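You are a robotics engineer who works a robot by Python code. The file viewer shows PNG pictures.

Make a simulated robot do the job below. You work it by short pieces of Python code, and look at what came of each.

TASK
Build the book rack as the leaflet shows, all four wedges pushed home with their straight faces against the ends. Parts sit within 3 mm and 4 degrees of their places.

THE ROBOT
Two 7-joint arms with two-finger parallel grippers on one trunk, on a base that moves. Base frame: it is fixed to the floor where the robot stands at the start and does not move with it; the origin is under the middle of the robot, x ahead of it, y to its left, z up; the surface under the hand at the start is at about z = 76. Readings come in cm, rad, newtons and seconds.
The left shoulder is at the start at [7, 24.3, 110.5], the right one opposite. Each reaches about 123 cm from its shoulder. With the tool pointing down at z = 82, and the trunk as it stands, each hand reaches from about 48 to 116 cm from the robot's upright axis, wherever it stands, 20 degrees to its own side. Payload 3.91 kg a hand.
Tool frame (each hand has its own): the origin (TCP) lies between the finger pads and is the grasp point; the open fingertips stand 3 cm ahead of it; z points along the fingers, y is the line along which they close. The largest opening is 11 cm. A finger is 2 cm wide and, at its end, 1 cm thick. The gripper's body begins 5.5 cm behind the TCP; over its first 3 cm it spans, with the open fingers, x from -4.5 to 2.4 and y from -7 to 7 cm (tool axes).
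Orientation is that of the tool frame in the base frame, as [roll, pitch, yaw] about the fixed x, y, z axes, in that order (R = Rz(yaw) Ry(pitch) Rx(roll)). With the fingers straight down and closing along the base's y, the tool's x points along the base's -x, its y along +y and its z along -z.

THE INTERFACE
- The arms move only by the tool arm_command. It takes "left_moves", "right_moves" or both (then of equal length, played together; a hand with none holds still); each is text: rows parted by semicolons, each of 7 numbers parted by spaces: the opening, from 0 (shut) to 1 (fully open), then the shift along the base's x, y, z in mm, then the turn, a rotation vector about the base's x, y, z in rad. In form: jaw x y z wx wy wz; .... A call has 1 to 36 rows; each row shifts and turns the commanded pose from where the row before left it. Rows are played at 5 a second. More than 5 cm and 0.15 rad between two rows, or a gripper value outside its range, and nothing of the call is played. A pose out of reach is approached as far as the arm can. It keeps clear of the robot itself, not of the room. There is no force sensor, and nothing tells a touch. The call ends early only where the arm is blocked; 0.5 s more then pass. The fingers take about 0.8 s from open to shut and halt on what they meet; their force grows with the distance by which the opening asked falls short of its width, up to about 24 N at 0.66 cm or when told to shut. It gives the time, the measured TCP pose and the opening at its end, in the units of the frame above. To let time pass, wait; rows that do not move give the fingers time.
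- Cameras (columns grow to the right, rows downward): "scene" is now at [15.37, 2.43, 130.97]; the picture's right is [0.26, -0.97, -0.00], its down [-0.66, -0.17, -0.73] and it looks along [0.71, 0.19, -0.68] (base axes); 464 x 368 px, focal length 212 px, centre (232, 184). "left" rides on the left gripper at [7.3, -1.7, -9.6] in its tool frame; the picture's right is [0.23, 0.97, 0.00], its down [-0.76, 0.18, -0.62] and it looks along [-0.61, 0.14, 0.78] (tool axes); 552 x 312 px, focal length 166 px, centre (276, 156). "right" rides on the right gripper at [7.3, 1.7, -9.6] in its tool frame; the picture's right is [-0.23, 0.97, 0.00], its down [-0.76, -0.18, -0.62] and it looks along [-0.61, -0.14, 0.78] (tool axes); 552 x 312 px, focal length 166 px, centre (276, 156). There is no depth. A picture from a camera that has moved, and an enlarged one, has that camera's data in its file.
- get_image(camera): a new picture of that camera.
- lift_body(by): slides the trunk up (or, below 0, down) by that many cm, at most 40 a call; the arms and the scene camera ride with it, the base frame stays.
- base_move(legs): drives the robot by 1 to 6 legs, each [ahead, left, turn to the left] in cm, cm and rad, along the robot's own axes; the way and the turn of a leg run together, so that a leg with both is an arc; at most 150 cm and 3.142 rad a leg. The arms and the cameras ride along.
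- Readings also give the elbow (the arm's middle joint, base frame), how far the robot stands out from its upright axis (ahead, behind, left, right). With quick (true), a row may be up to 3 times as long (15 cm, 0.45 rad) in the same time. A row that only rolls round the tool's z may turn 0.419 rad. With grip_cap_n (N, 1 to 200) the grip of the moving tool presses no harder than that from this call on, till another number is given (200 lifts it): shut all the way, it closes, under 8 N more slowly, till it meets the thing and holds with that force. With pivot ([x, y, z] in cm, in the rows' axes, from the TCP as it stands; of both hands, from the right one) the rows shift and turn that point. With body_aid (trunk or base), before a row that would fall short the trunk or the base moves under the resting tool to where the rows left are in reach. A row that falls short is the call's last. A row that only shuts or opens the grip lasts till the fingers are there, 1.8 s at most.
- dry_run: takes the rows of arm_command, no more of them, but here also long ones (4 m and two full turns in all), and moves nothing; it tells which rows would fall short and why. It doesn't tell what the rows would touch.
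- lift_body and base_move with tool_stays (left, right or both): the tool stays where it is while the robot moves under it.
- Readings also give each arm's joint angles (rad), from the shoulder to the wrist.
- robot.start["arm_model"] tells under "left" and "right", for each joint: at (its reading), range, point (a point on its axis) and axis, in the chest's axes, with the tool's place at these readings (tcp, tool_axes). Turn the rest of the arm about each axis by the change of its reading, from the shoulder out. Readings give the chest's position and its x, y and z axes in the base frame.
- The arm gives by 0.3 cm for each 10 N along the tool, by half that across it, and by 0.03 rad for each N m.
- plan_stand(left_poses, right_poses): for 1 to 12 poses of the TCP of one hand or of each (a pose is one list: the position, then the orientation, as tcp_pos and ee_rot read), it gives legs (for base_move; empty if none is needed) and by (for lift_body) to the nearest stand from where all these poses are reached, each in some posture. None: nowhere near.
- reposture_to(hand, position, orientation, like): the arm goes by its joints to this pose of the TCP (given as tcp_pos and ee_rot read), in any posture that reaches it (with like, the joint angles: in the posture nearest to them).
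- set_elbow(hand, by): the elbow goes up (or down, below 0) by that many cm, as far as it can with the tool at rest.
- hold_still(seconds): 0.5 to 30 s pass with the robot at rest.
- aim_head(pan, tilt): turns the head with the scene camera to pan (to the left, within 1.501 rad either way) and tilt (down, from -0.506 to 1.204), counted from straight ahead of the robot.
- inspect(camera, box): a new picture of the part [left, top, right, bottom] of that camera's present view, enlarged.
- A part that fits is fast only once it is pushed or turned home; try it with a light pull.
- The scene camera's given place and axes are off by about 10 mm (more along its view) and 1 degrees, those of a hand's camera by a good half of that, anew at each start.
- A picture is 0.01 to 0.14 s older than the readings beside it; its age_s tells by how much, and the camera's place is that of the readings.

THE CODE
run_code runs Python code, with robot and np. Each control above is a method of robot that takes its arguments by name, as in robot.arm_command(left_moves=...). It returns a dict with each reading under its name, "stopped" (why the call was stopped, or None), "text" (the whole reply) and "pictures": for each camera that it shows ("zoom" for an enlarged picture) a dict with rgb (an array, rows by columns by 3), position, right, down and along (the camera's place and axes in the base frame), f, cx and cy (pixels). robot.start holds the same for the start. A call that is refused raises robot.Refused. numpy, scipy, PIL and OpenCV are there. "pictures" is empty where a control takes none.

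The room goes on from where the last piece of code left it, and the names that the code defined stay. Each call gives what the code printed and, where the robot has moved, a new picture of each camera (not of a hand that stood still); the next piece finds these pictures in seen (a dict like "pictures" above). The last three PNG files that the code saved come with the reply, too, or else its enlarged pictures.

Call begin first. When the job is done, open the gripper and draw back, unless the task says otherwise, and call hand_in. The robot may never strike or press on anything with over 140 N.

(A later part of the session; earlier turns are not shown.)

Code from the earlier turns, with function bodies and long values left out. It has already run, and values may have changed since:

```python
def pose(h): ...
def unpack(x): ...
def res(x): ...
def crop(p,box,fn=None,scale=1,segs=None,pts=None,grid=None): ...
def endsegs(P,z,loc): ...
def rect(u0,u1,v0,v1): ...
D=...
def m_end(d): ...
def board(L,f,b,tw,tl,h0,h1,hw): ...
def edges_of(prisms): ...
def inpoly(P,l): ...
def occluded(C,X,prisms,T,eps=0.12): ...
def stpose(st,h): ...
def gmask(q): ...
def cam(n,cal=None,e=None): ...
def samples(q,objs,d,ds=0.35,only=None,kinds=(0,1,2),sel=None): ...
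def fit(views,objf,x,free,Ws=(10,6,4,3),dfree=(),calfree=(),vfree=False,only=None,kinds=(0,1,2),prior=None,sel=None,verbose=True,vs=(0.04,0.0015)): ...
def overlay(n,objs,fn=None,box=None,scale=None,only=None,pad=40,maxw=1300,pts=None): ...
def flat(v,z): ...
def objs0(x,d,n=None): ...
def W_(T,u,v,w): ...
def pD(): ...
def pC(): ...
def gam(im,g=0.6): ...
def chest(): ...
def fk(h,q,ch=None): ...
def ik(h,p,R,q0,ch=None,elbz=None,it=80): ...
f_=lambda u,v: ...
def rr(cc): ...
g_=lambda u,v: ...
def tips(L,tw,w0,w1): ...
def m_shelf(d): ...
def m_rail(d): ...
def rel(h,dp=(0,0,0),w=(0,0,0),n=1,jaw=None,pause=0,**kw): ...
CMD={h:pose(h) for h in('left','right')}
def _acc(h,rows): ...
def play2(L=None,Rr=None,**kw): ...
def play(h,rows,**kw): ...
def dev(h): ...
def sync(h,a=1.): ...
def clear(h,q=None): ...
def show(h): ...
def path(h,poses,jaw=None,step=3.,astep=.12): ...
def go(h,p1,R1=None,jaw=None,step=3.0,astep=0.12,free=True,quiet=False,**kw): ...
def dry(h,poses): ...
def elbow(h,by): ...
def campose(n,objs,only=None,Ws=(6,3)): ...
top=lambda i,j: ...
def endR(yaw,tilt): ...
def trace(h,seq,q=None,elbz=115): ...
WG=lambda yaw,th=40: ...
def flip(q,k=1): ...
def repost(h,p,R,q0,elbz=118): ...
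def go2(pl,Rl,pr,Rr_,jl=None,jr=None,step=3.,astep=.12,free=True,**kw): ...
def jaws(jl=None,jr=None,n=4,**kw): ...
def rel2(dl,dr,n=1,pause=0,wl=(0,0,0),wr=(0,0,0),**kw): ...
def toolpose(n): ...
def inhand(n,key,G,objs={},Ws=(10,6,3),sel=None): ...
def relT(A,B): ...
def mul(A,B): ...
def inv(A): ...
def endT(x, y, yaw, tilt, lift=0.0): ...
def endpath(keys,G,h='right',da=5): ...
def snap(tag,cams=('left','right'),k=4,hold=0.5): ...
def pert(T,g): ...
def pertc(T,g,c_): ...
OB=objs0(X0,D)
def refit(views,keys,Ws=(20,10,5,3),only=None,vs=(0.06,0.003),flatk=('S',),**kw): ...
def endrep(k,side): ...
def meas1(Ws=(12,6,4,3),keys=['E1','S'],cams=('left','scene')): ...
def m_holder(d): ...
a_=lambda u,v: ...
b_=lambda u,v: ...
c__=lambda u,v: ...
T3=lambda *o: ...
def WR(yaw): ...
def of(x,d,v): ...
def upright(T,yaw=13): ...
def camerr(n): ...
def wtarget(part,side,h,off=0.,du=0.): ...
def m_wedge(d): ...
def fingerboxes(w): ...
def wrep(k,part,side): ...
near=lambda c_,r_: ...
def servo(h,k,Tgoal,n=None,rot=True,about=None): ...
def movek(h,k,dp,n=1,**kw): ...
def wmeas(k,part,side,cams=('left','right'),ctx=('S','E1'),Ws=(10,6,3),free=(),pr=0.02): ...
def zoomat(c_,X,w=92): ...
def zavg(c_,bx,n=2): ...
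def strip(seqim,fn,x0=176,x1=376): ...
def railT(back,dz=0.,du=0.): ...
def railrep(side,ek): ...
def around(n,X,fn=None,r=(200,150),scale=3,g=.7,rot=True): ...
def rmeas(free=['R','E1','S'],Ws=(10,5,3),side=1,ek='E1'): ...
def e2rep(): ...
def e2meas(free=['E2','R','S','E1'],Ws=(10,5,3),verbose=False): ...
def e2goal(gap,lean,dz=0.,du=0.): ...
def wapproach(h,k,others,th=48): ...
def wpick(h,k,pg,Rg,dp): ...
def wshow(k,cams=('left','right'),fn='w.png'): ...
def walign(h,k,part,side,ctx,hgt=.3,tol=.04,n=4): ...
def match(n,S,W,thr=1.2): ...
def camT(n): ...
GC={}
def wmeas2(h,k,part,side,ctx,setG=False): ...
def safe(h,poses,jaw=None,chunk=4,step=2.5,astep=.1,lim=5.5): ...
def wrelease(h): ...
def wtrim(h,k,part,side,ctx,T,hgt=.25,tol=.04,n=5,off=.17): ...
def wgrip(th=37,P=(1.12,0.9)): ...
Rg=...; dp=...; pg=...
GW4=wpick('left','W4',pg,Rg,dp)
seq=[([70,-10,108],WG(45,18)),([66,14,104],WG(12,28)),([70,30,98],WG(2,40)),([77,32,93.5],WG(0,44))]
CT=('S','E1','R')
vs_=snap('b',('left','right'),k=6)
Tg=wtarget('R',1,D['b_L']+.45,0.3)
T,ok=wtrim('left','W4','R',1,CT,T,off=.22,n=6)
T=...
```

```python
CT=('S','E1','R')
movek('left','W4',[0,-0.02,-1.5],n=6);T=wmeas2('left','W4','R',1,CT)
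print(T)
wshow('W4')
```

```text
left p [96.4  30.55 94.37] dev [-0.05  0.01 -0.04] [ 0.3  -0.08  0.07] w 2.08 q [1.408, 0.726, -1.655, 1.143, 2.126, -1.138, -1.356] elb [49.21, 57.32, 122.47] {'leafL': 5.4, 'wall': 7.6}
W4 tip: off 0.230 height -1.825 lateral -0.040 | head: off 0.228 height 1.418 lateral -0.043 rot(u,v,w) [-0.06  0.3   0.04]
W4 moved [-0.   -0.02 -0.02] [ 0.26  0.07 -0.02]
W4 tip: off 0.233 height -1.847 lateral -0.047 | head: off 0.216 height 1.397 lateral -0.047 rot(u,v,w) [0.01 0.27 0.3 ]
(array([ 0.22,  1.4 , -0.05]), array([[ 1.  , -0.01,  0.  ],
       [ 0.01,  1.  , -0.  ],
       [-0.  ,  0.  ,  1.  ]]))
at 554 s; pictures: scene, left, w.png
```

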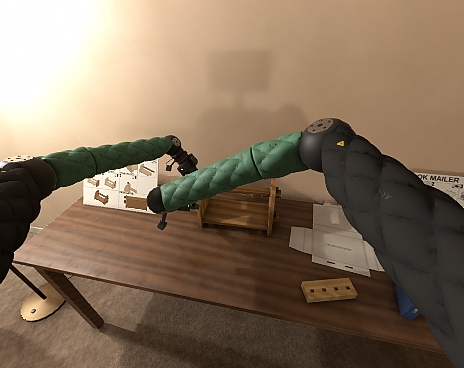

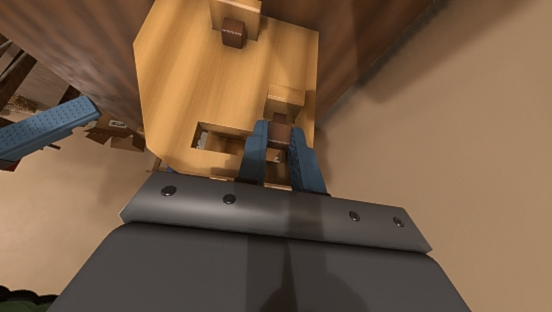

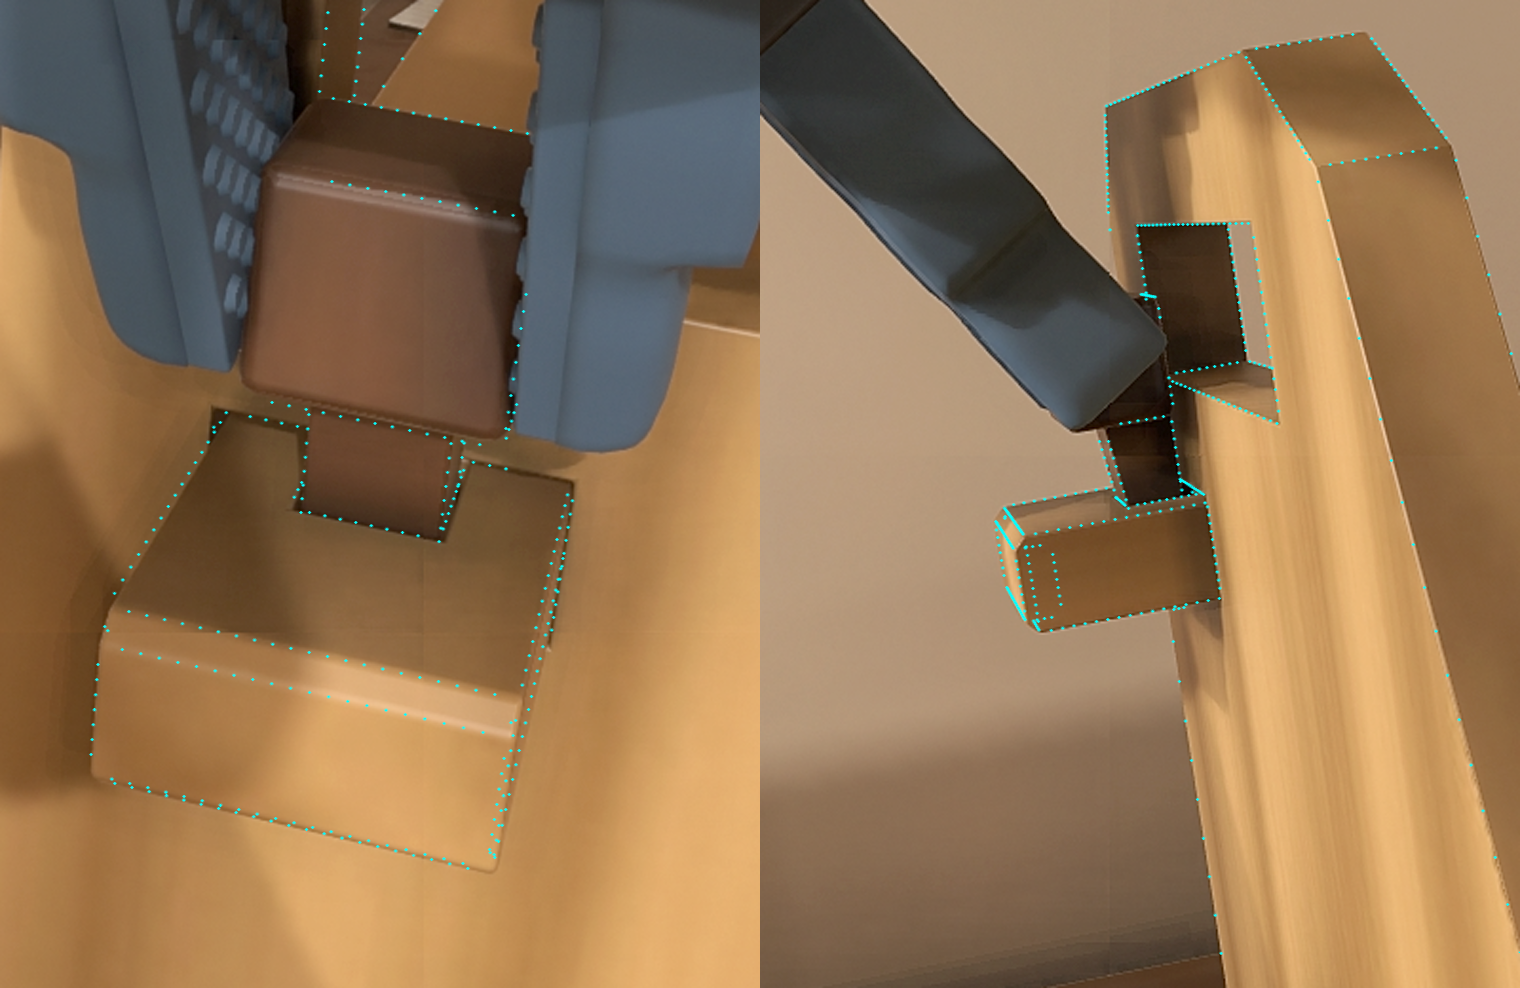

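```python
movek('left','W4',[0,-max(T[0][0]-.08,0),-(T[0][1]-.35)],n=5);T=wmeas2('left','W4','R',1,CT)
wshow('W4')
```

```text
left p [96.45 30.41 93.49] dev [0.   0.   0.13] [ 0.3  -0.08  0.07] w 2.08 q [1.398, 0.719, -1.663, 1.133, 2.131, -1.126, -1.368] elb [49.39, 57.0, 122.62] {'leafL': 4.9, 'wall': 7.4}
W4 tip: off 0.103 height -2.856 lateral -0.036 | head: off 0.099 height 0.388 lateral -0.042 rot(u,v,w) [-0.11  0.31  0.07]
W4 moved [0.   0.   0.01] [-0.05  0.09 -0.01]
W4 tip: off 0.100 height -2.847 lateral -0.042 | head: off 0.099 height 0.397 lateral -0.043 rot(u,v,w) [-0.02  0.3   0.03]
at 556 s; pictures: scene, left, w.png
```

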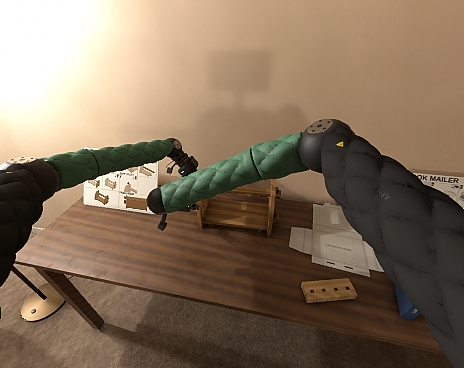

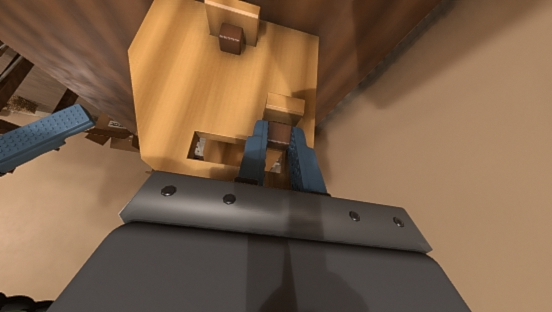

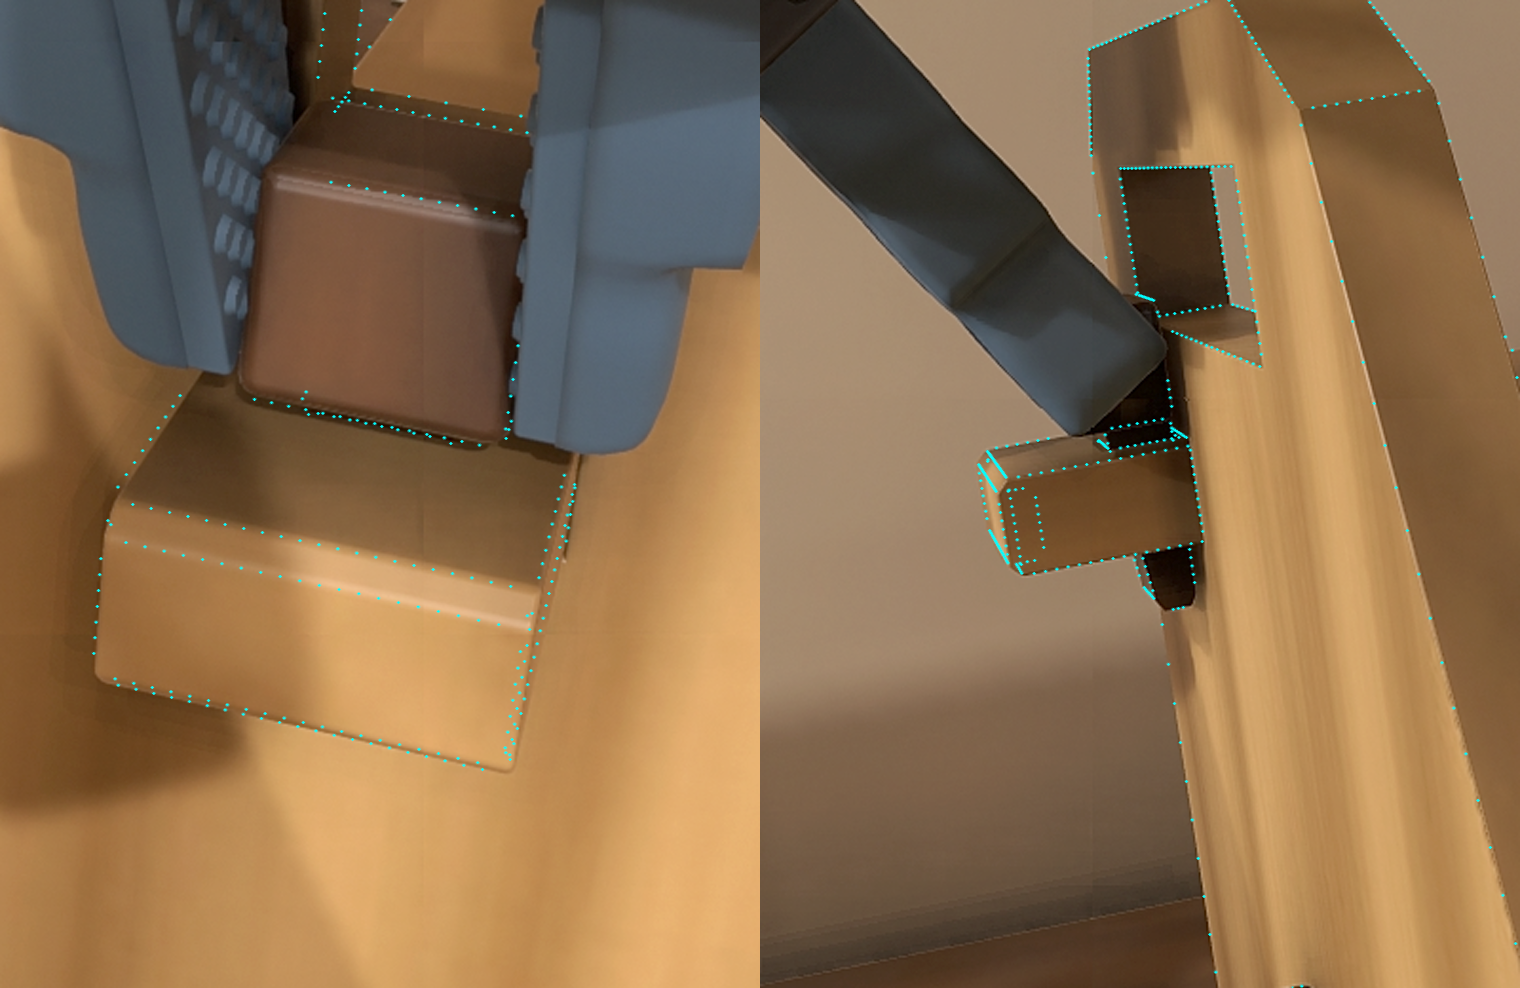

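```python
movek('left','W4',[0,-0.02,-T[0][1]],n=3);T=wmeas2('left','W4','R',1,CT)
movek('left','W4',[0,0,-.5],n=3);T=wmeas2('left','W4','R',1,CT);wshow('W4')
```

```text
left p [96.32 30.33 93.07] dev [-0.13 -0.06  0.11] [ 0.3  -0.08  0.07] w 2.08 q [1.395, 0.717, -1.662, 1.129, 2.129, -1.124, -1.37] elb [49.5, 56.93, 122.32] {'leafL': 4.8, 'wall': 7.4}
W4 tip: off 0.052 height -3.184 lateral -0.068 | head: off 0.048 height 0.059 lateral -0.077 rot(u,v,w) [-0.15  0.34  0.07]
W4 moved [ 0.02 -0.01 -0.01] [ 0.04  0.06 -0.06]
W4 tip: off 0.049 height -3.191 lateral -0.055 | head: off 0.043 height 0.052 lateral -0.061 rot(u,v,w) [-0.09  0.28  0.1 ]
left p [96.27 30.34 93.05] dev [-0.18 -0.05  0.59] [ 0.01 -0.08  0.01] w 2.08 q [1.389, 0.716, -1.658, 1.126, 2.131, -1.124, -1.374] elb [49.42, 56.84, 121.89] {'leafL': 4.6, 'wall': 7.6}
W4 tip: off 0.041 height -3.201 lateral -0.067 | head: off 0.050 height 0.042 lateral -0.074 rot(u,v,w) [-0.13  0.32 -0.16]
W4 moved [ 0.02 -0.01 -0.  ] [ 0.03  0.03 -0.07]
W4 tip: off 0.036 height -3.204 lateral -0.051 | head: off 0.043 height 0.039 lateral -0.056 rot(u,v,w) [-0.1   0.25 -0.13]
at 559 s; pictures: scene, left, w.png
```

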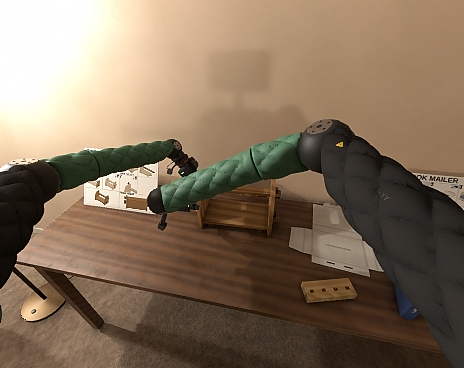

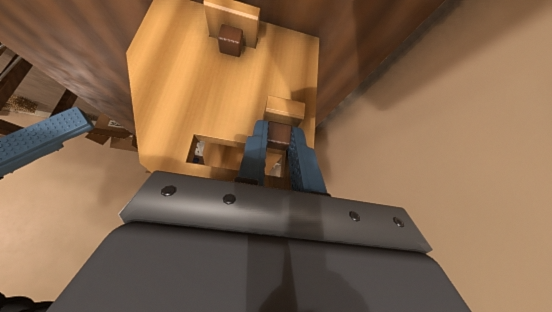

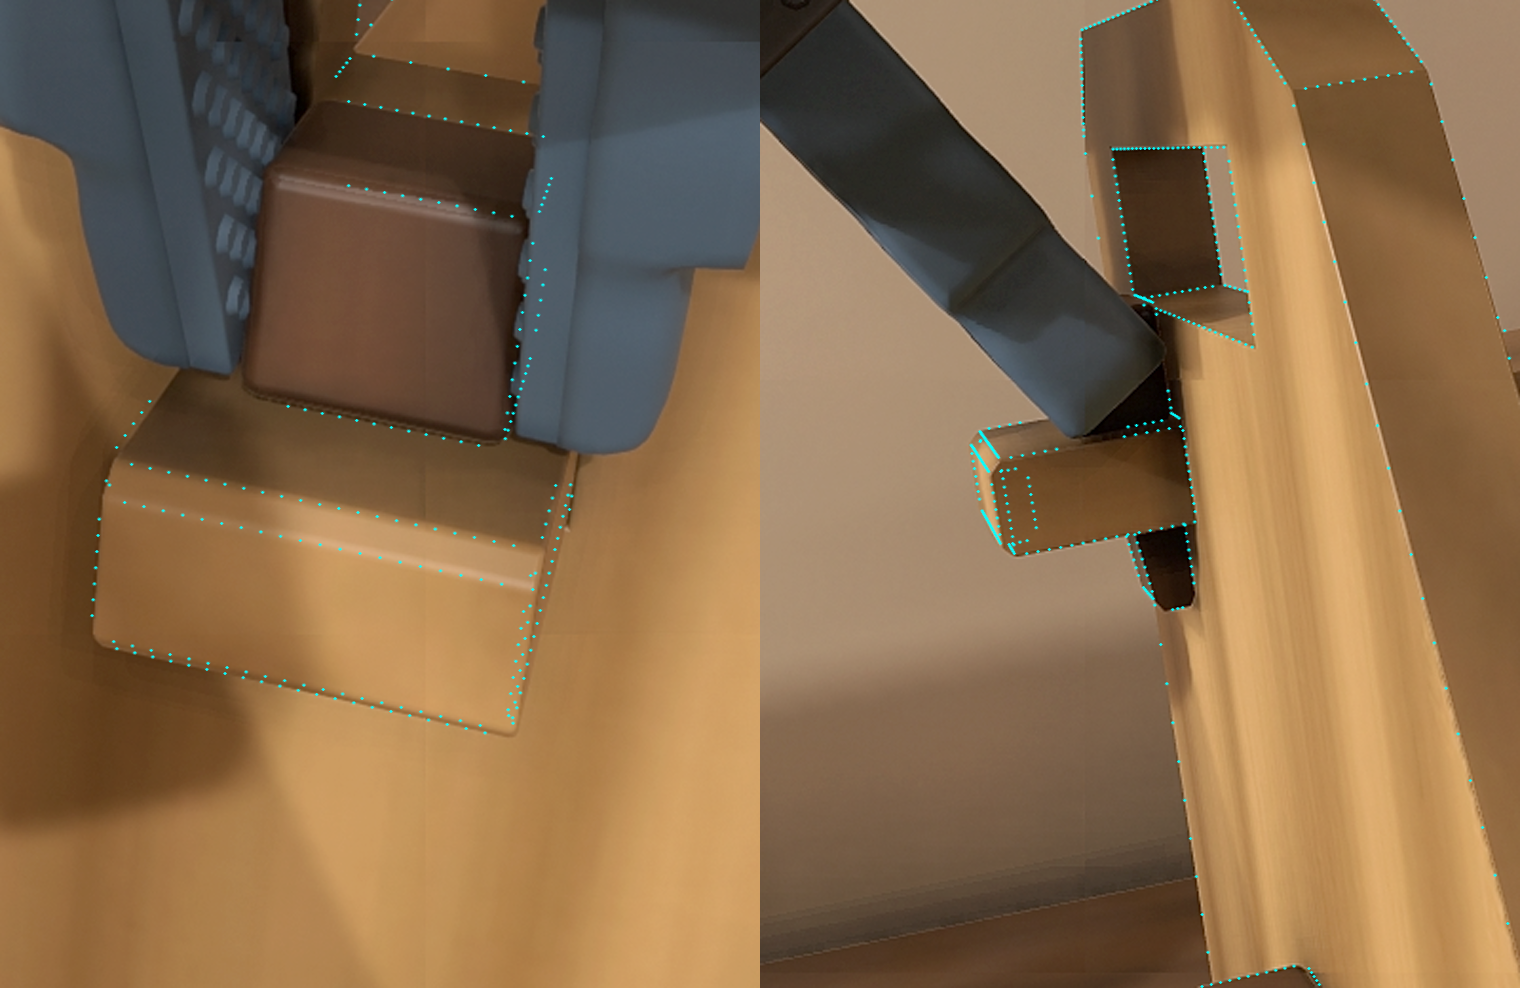

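```python
wrelease('left')
T=wmeas('W4','R',1,('left','right'),CT);wshow('W4')
```

```text
left p [96.29 30.3  93.03] dev [-0.16 -0.09  0.17] [0.01 0.07 0.15] w 3.5 q [1.389, 0.717, -1.656, 1.129, 2.128, -1.127, -1.372] elb [49.81, 57.17, 122.27] {'leafL': 4.6, 'wall': 7.5}
W4 moved [ 0.06 -0.02 -0.  ] [ 0.2   0.58 -0.49]
W4 tip: off 0.035 height -3.212 lateral -0.043 | head: off 0.031 height 0.031 lateral -0.016 rot(u,v,w) [ 0.48 -0.24  0.06]
at 562 s; pictures: scene, left, w.png
```

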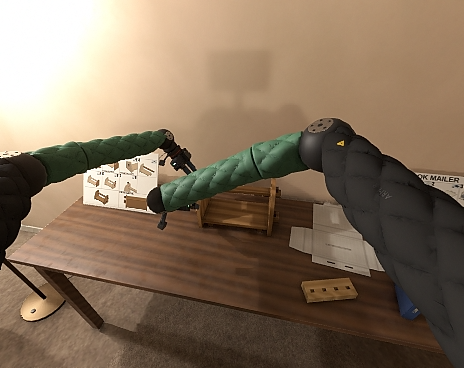

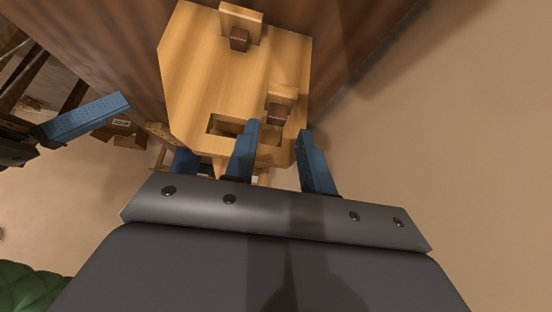

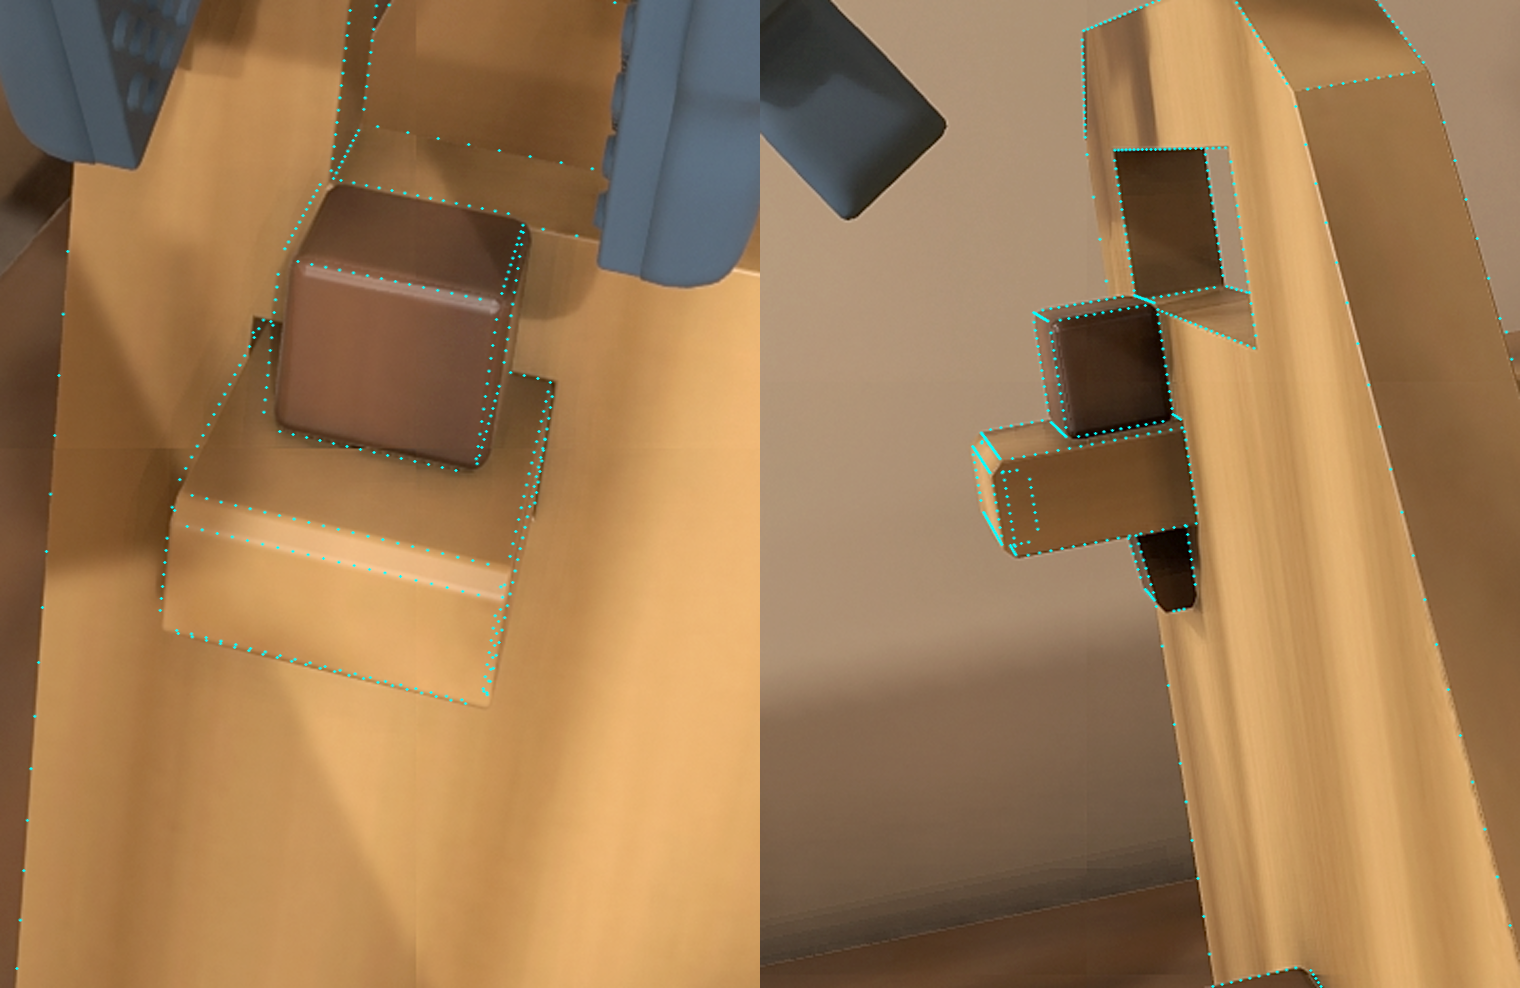

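```python
import inspect as _i
for k,v in OB.items(): 
    try: print(k,np.round(v[0],2))
    except Exception as e: print(k,type(v))
print(CMD)
go('left',[88,40,106],WG(-90,25))
```

```text
<lambda> (yaw, th=40)
E1 [90.41 27.   76.06]
E2 [90.08 -4.58 76.08]
S [90.26 11.17 76.02]
R [96.44 11.11 89.2 ]
H [ 59.   -25.18  76.02]
W1 [90.43 27.78 80.42]
W2 [89.98 -5.49 80.47]
W3 [96.3  -5.53 90.08]
W4 [96.59 27.74 90.02]
{'left': (array([96.45, 33.2 , 97.  ]), array([[ 0.01,  1.  ,  0.  ],
       [ 0.83, -0.01, -0.56],
       [-0.56,  0.01, -0.83]])), 'right': (array([77.02, 31.99, 93.48]), array([[-0.72,  0.  ,  0.69],
       [-0.  ,  1.  , -0.  ],
       [-0.69, -0.  , -0.72]]))}
left p [ 88.11  40.13 105.87] dev [ 0.11  0.13 -0.13] [ 0.02 -0.03  0.08] w 3.5 q [1.593, 0.965, -1.723, 1.438, 1.998, -1.25, -1.19] elb [40.79, 66.49, 130.35] {}
at 564 s; pictures: scene, left
```

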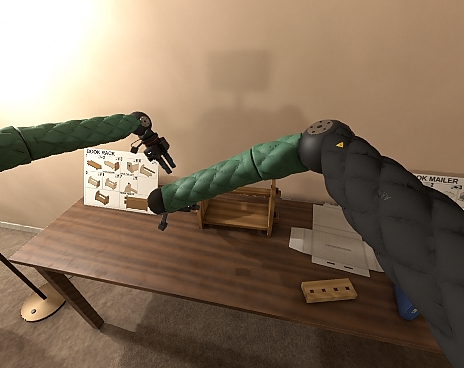

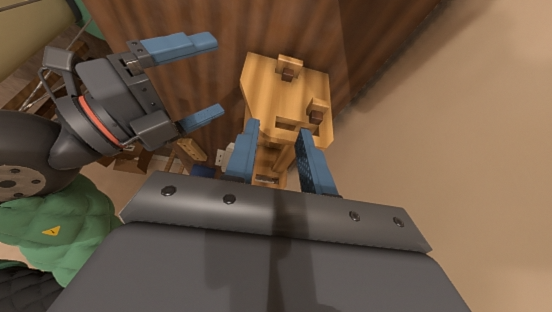

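```python
snap('fa')
refit(['Lfa','Rfa'],['S','E1','R','W1','W4'],Ws=(10,6,3))
endrep('E1',1); railrep(1,'E1'); wrep('W1','S',1); wrep('W4','R',1)
overlay('Rfa',OB,'a.png',only=['E1','W1','W4'])
r=robot.inspect(camera='scene',box=[80,143,165,215])
from PIL import Image
im=Image.fromarray(r['pictures']['zoom']['rgb']); im=im.resize((im.width*2,im.height*2),Image.LANCZOS); im.save('b.png')
```

```text
{'Lfa/E1': (227, 0.19), 'Lfa/E2': (97, 0.33), 'Lfa/S': (101, 0.33), 'Lfa/R': (118, 0.36), 'Lfa/H': (92, 0.39), 'Lfa/W1': (48, 1.08), 'Lfa/W3': (24, 1.36), 'Lfa/W4': (48, 0.6), 'Rfa/E1': (264, 0.18), 'Rfa/E2': (260, 0.5), 'Rfa/S': (172, 0.79), 'Rfa/R': (103, 0.25), 'Rfa/W1': (50, 1.22), 'Rfa/W3': (23, 0.58), 'Rfa/W4': (57, 0.52)}
S moved [-0.03 -0.01] [-0.01]
E1 moved [-0.05 -0.01 -0.01] [-0.01 -0.1   0.01]
R moved [-0.06  0.    0.02] [-0.05 -0.3   0.06]
W1 moved [ 0.01 -0.01  0.03] [ 1.65 -4.05  1.14]
W4 moved [-0.13 -0.05  0.02] [ 0.7  -1.45  1.84]
E1 slot centre at inner face: du -0.007  gap to shoulder 0.026 dz 0.033 rot [ 0.05 -0.1   0.15]
rail tip vs slot in E1: du -0.027 dz -0.062 gap to inner face -4.775 rot [-0.09 -0.35 -0.12]
W1 tip: off 0.133 height -3.198 lateral 0.369 | head: off 0.035 height 0.036 lateral 0.142 rot(u,v,w) [-4.03  0.93  1.7 ]
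W4 tip: off 0.039 height -3.207 lateral 0.033 | head: off -0.008 height 0.036 lateral -0.003 rot(u,v,w) [-0.66  1.54  0.83]
at 564 s; pictures: scene, a.png, b.png
```

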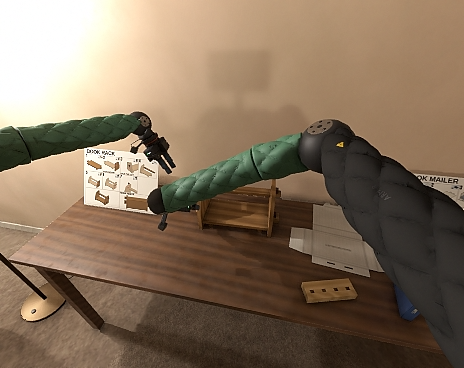

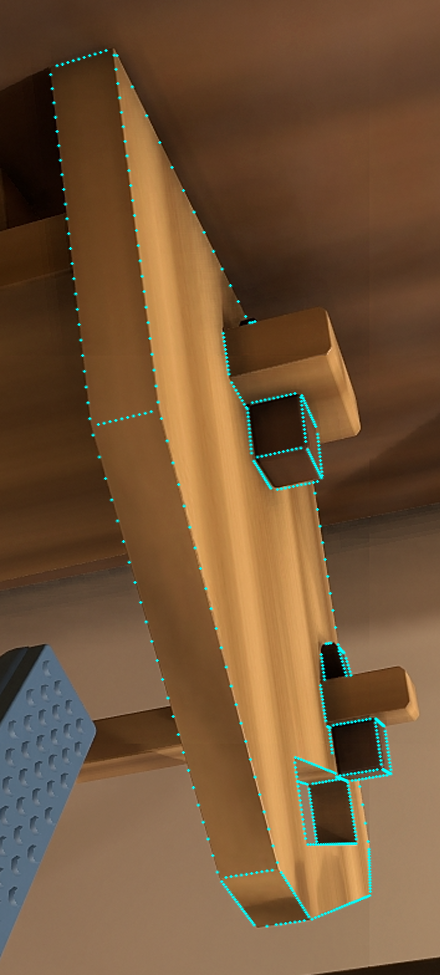

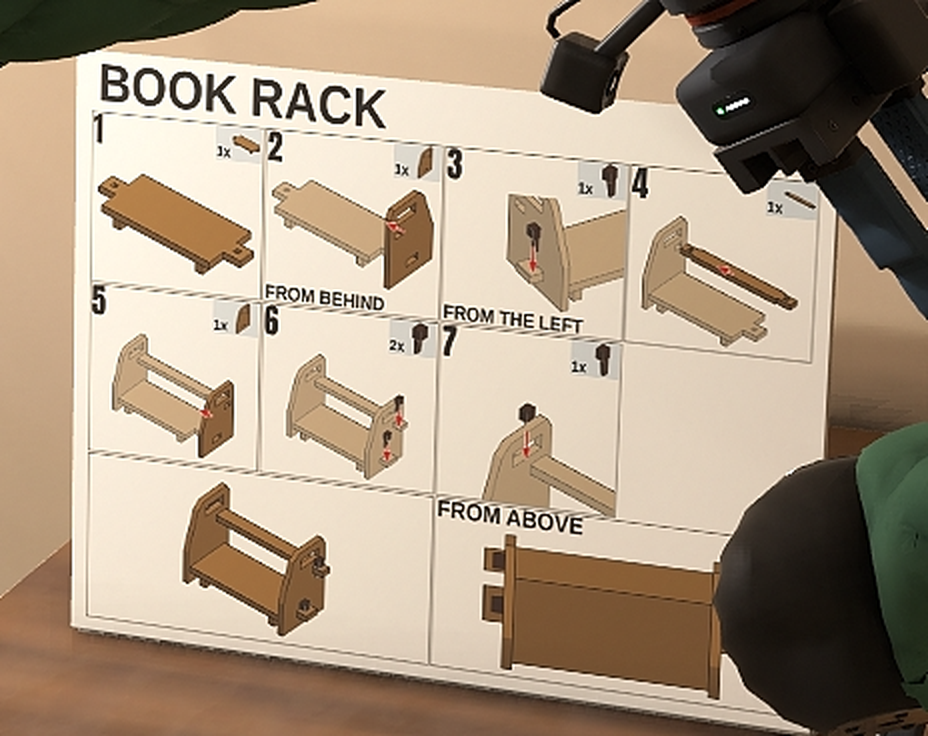

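```python
print(dry('left',[([90.4,36,90],WG(-90,40))]))
print(dry('right',[([78,32,85],WG(0,44))]))
```

```text
every row is in reach
True
every row is in reach
True
at 564 s; pictures: scene
```

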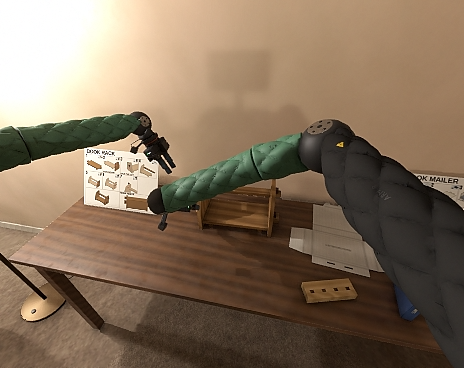

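```python
safe('right',[([75.5,33,85.5],WG(0,44))])
go('left',[89.5,35,98],WG(-90,32),jaw=0.45)
go('left',[90.2,34,88.5],WG(-90,36),step=2)
T=wmeas('W1','S',1,('left','right'),CT);wshow('W1')
```

```text
right p [75.54 32.93 85.47] dev [ 0.04 -0.07 -0.03] [-0.07 -0.12  0.09] w 11.0 q [1.482, -0.175, -2.073, 1.41, 0.724, -1.251, 1.962] elb [59.38, -11.51, 123.95] {}
least book clearance 36.3
left p [89.34 35.01 97.99] dev [-0.16  0.01 -0.01] [ 0.26 -0.03 -0.08] w 4.98 q [1.494, 0.901, -1.714, 1.389, 2.087, -1.129, -1.255] elb [43.3, 64.24, 125.9] {'leafL': 7.2}
left p [90.06 34.03 88.41] dev [-0.14  0.03 -0.09] [ 0.13 -0.07  0.01] w 4.98 q [1.335, 0.838, -1.679, 1.272, 2.142, -1.042, -1.393] elb [44.63, 61.82, 120.98] {'leafL': -0.3}
W1 moved [-0.01 -0.03 -0.02] [-0.92  1.59  0.64]
W1 tip: off 0.042 height -3.210 lateral 0.252 | head: off -0.005 height 0.030 lateral 0.115 rot(u,v,w) [-2.43  1.58  0.79]
at 569 s; pictures: scene, right, left, w.png
```

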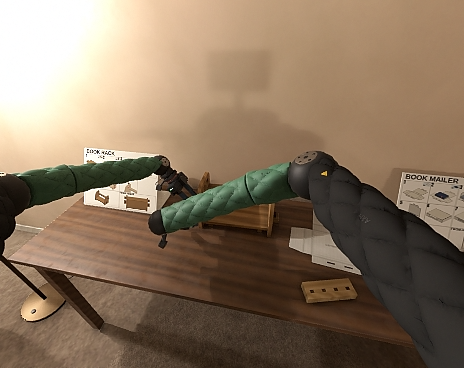

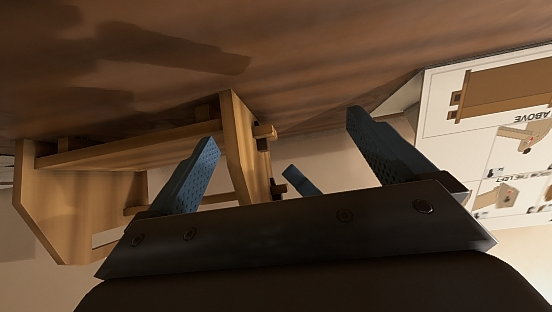

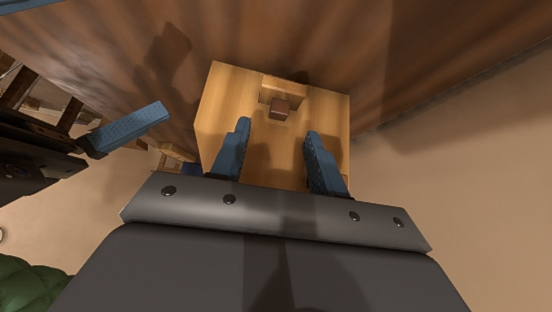

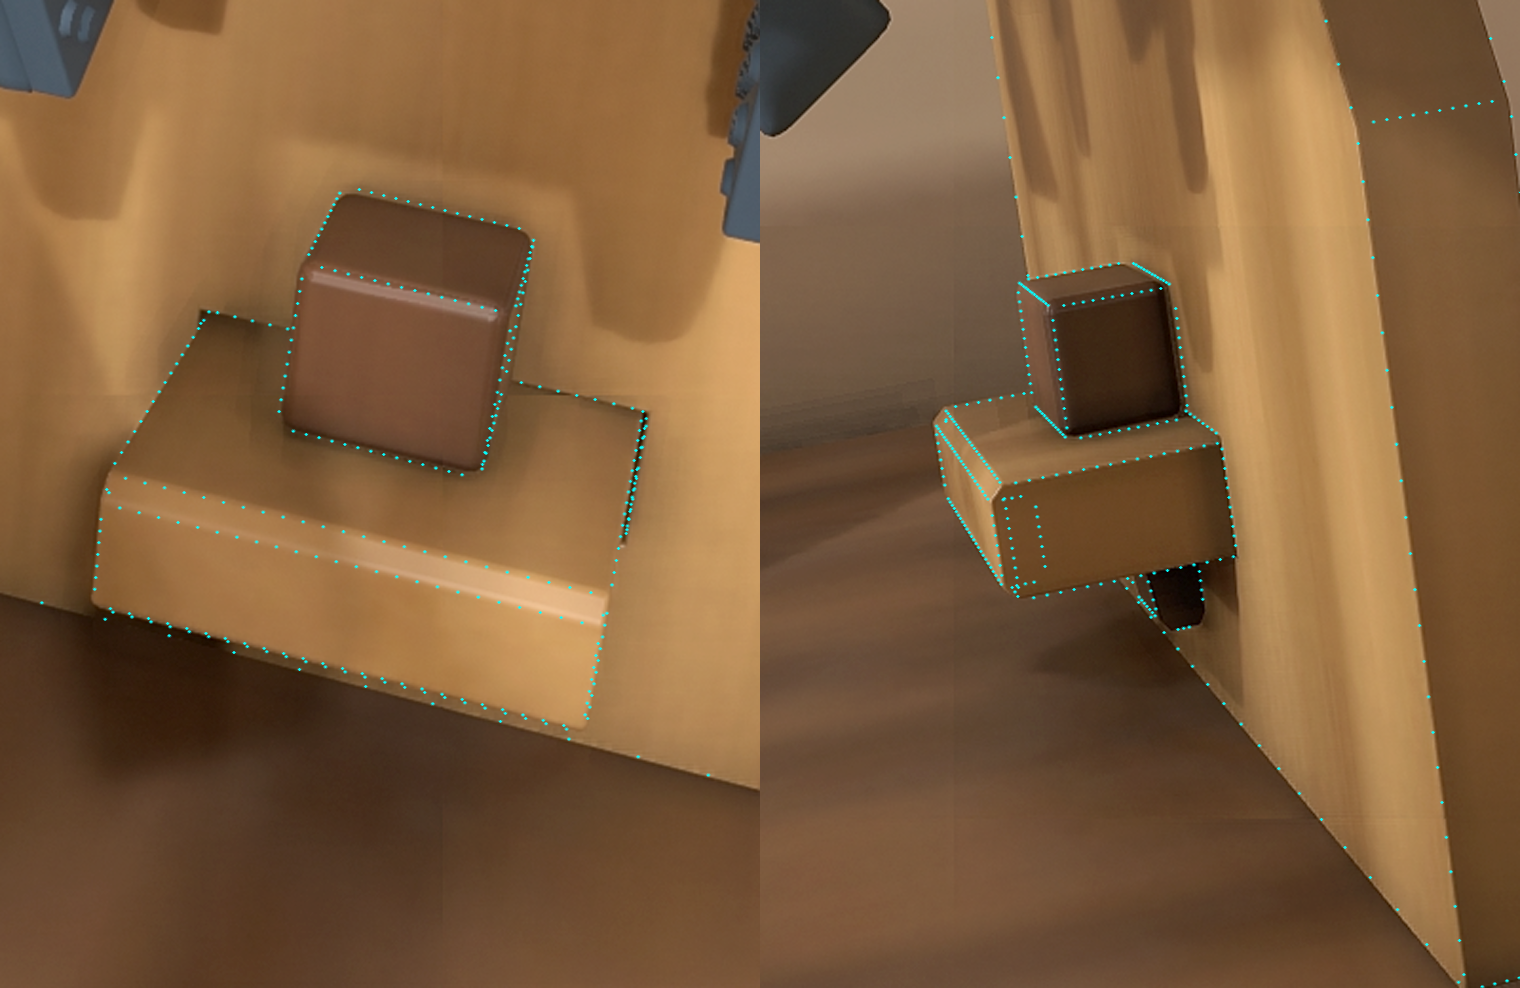

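```python
fitW1=OB['W1']
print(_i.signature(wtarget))
nom=wtarget('S',1,0.02,0.02)
print(np.round(nom[0],2),np.round(fitW1[0],2))
OB['W1']=(nom[0],nom[1]); wshow('W1')
go('left',[88,36,104],WG(-90,25),step=2.5)
```

```text
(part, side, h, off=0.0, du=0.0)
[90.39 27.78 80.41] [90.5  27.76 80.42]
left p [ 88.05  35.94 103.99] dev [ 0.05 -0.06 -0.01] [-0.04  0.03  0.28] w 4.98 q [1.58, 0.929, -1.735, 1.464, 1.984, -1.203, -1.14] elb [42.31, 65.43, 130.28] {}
at 571 s; pictures: scene, left, w.png
```

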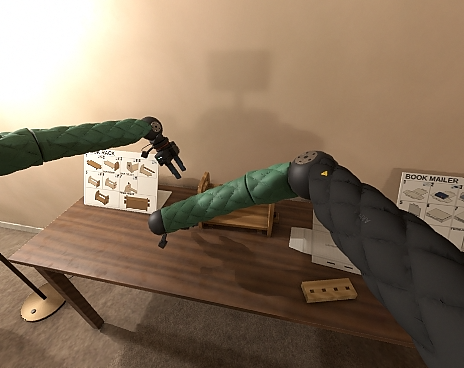

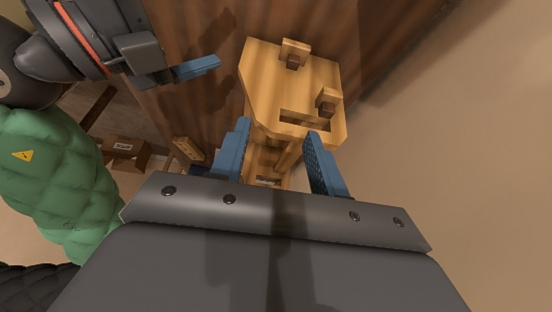

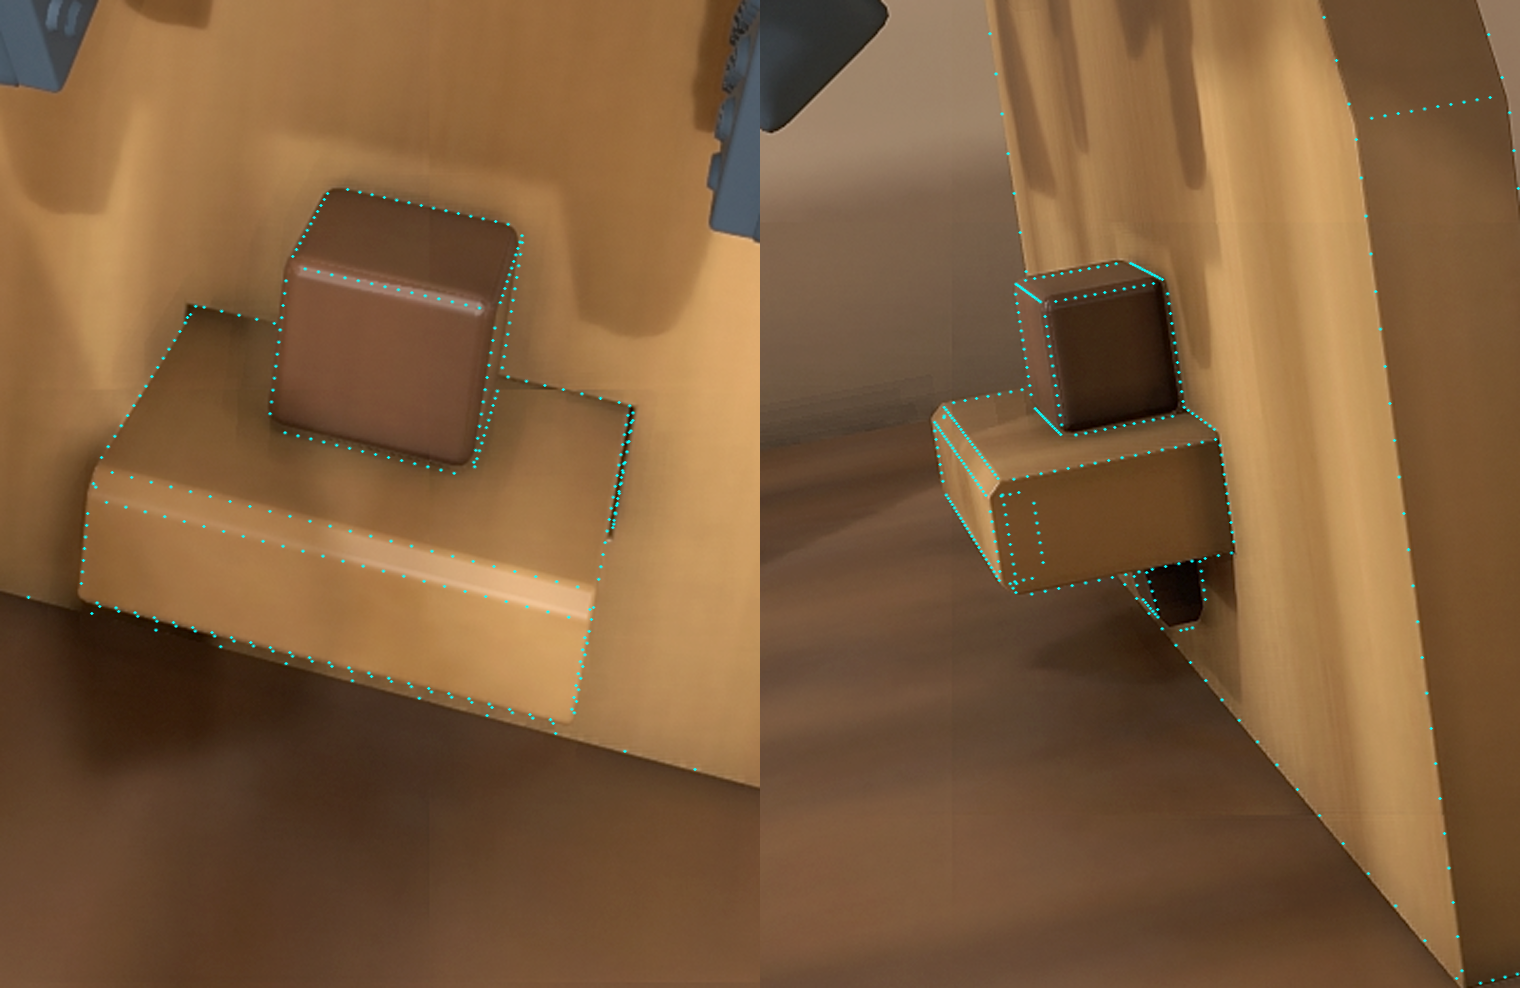

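```python
safe('right',[([72,28,96],WG(0,40)),([72,11,97],WG(0,40))])
snap('fb',cams=('right',))
safe('right',[([75,-10,94],WG(0,42))])
snap('fc',cams=('right',))
refit(['Rfb','Rfc'],['S','E2','R'],Ws=(10,6,3))
e2rep(); railrep(1,'E1')
overlay('Rfc',OB,'a.png',only=['E2','W2','W3'])
```

```text
right p [71.96 11.07 97.19] dev [-0.04  0.07  0.19] [-0.16  0.29 -0.17] w 11.0 q [1.676, 0.25, -2.033, 1.946, 0.777, -1.311, 1.951] elb [60.05, -34.64, 134.21] {}
least book clearance 31.9
right p [74.86 -9.95 93.99] dev [-0.14  0.05 -0.01] [-0.11  0.23 -0.01] w 11.0 q [1.689, 0.606, -2.18, 2.059, 0.555, -1.131, 1.878] elb [53.11, -52.71, 133.9] {}
least book clearance 23.1
{'Rfb/E1': (103, 0.49), 'Rfb/E2': (233, 0.27), 'Rfb/S': (140, 0.57), 'Rfb/R': (74, 0.16), 'Rfb/W3': (12, 0.93), 'Rfc/E1': (115, 0.21), 'Rfc/E2': (257, 0.28), 'Rfc/S': (131, 0.59), 'Rfc/R': (94, 0.28), 'Rfc/W2': (50, 0.96), 'Rfc/W3': (59, 0.67), 'Rfc/W4': (22, 0.79)}
S moved [-0.02 -0.09] [0.13]
E2 moved [-0.06 -0.06  0.01] [-0.32  0.06 -0.08]
R moved [-0.02 -0.07 -0.02] [0.02 0.45 0.22]
shelf tip vs slot in E2: du 0.087 dz -0.085 gap -4.832 E2 rot [ 0.    0.04 -0.16]
rail tip vs slot in E2: du 0.070 dz -0.073 gap to inner face -4.799 rot [-0.02 -0.05  0.26]
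rail tip vs slot in E1: du -0.117 dz -0.077 gap to inner face -4.703 rot [-0.07  0.1   0.09]
at 579 s; pictures: scene, right, a.png
```

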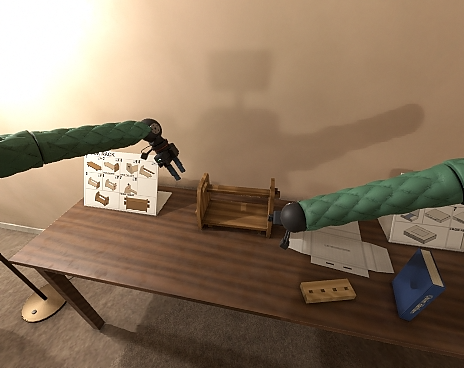

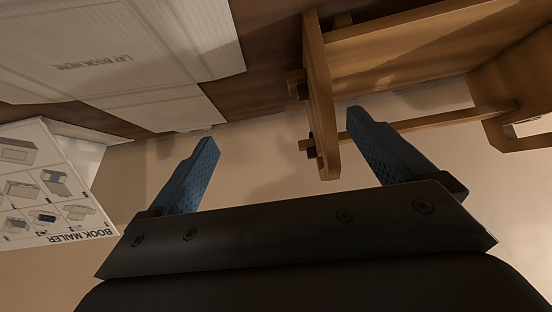

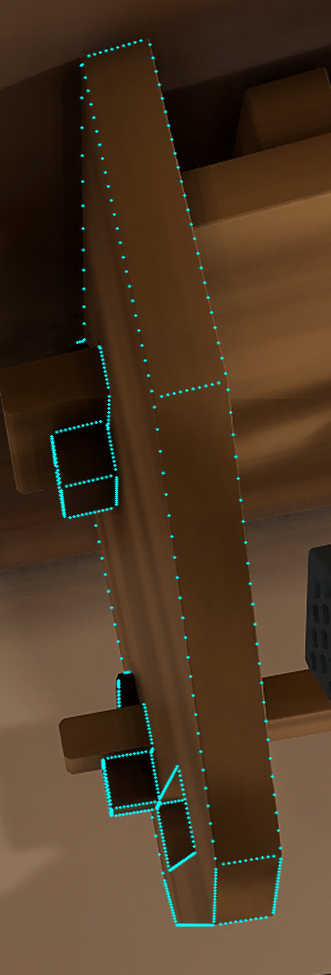

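```python
def nomshow(items,fn,r=(70,70),scale=6):
    ims=[]
    for n,k,part,side in items:
        nom=wtarget(part,side,0.02,0.02); O=dict(OB); O[k]=(nom[0],nom[1])
        overlay(n,O,'t.png',only=[k],pad=45,maxw=700)
        im=np.array(Image.open('t.png').convert('RGB')).astype(float)/255
        im=(im**0.6*255).astype(np.uint8)[::-1,::-1]
        im=Image.fromarray(im); im=im.resize((int(im.width*900/im.height),900),Image.LANCZOS); ims.append(np.array(im))
    Image.fromarray(np.hstack(ims)).save(fn)
safe('right',[([75.5,-11,86],WG(0,44))])
snap('fd',cams=('right',),k=6)
refit(['Rfd','Rfc'],['E2','W2','W3'],Ws=(6,3))
wrep('W2','S',-1);wrep('W3','R',-1)
nomshow([('Rfd','W2','S',-1),('Rfc','W3','R',-1)],'a.png')
import os; os.remove('t.png')
```

```text
right p [ 75.25 -11.09  85.9 ] dev [-0.25 -0.09 -0.1 ] [-0.11  0.05 -0.25] w 11.0 q [1.52, 0.611, -2.152, 1.974, 0.377, -1.127, 1.901] elb [53.07, -52.99, 126.77] {}
least book clearance 15.7
{'Rfd/E1': (72, 0.36), 'Rfd/E2': (104, 0.32), 'Rfd/S': (125, 1.14), 'Rfd/R': (105, 0.67), 'Rfd/W2': (59, 0.47), 'Rfd/W3': (27, 0.27), 'Rfc/E1': (115, 0.23), 'Rfc/E2': (259, 0.27), 'Rfc/S': (115, 0.73), 'Rfc/R': (94, 0.29), 'Rfc/W2': (51, 0.65), 'Rfc/W3': (62, 0.5), 'Rfc/W4': (22, 0.75)}
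E2 moved [-0.02 -0.   -0.01] [0.05 0.05 0.06]
W2 moved [ 0.21  0.   -0.04] [ 0.21  1.08 -0.8 ]
W3 moved [ 0.09 -0.02 -0.04] [-0.67 -0.21  0.27]
W2 tip: off -0.079 height -3.199 lateral -0.055 | head: off -0.042 height 0.044 lateral -0.106 rot(u,v,w) [-0.91  0.57 -0.65]
W3 tip: off -0.008 height -3.210 lateral -0.145 | head: off 0.002 height 0.033 lateral -0.115 rot(u,v,w) [ 0.54  1.22 -0.16]
at 580 s; pictures: scene, right, a.png
```

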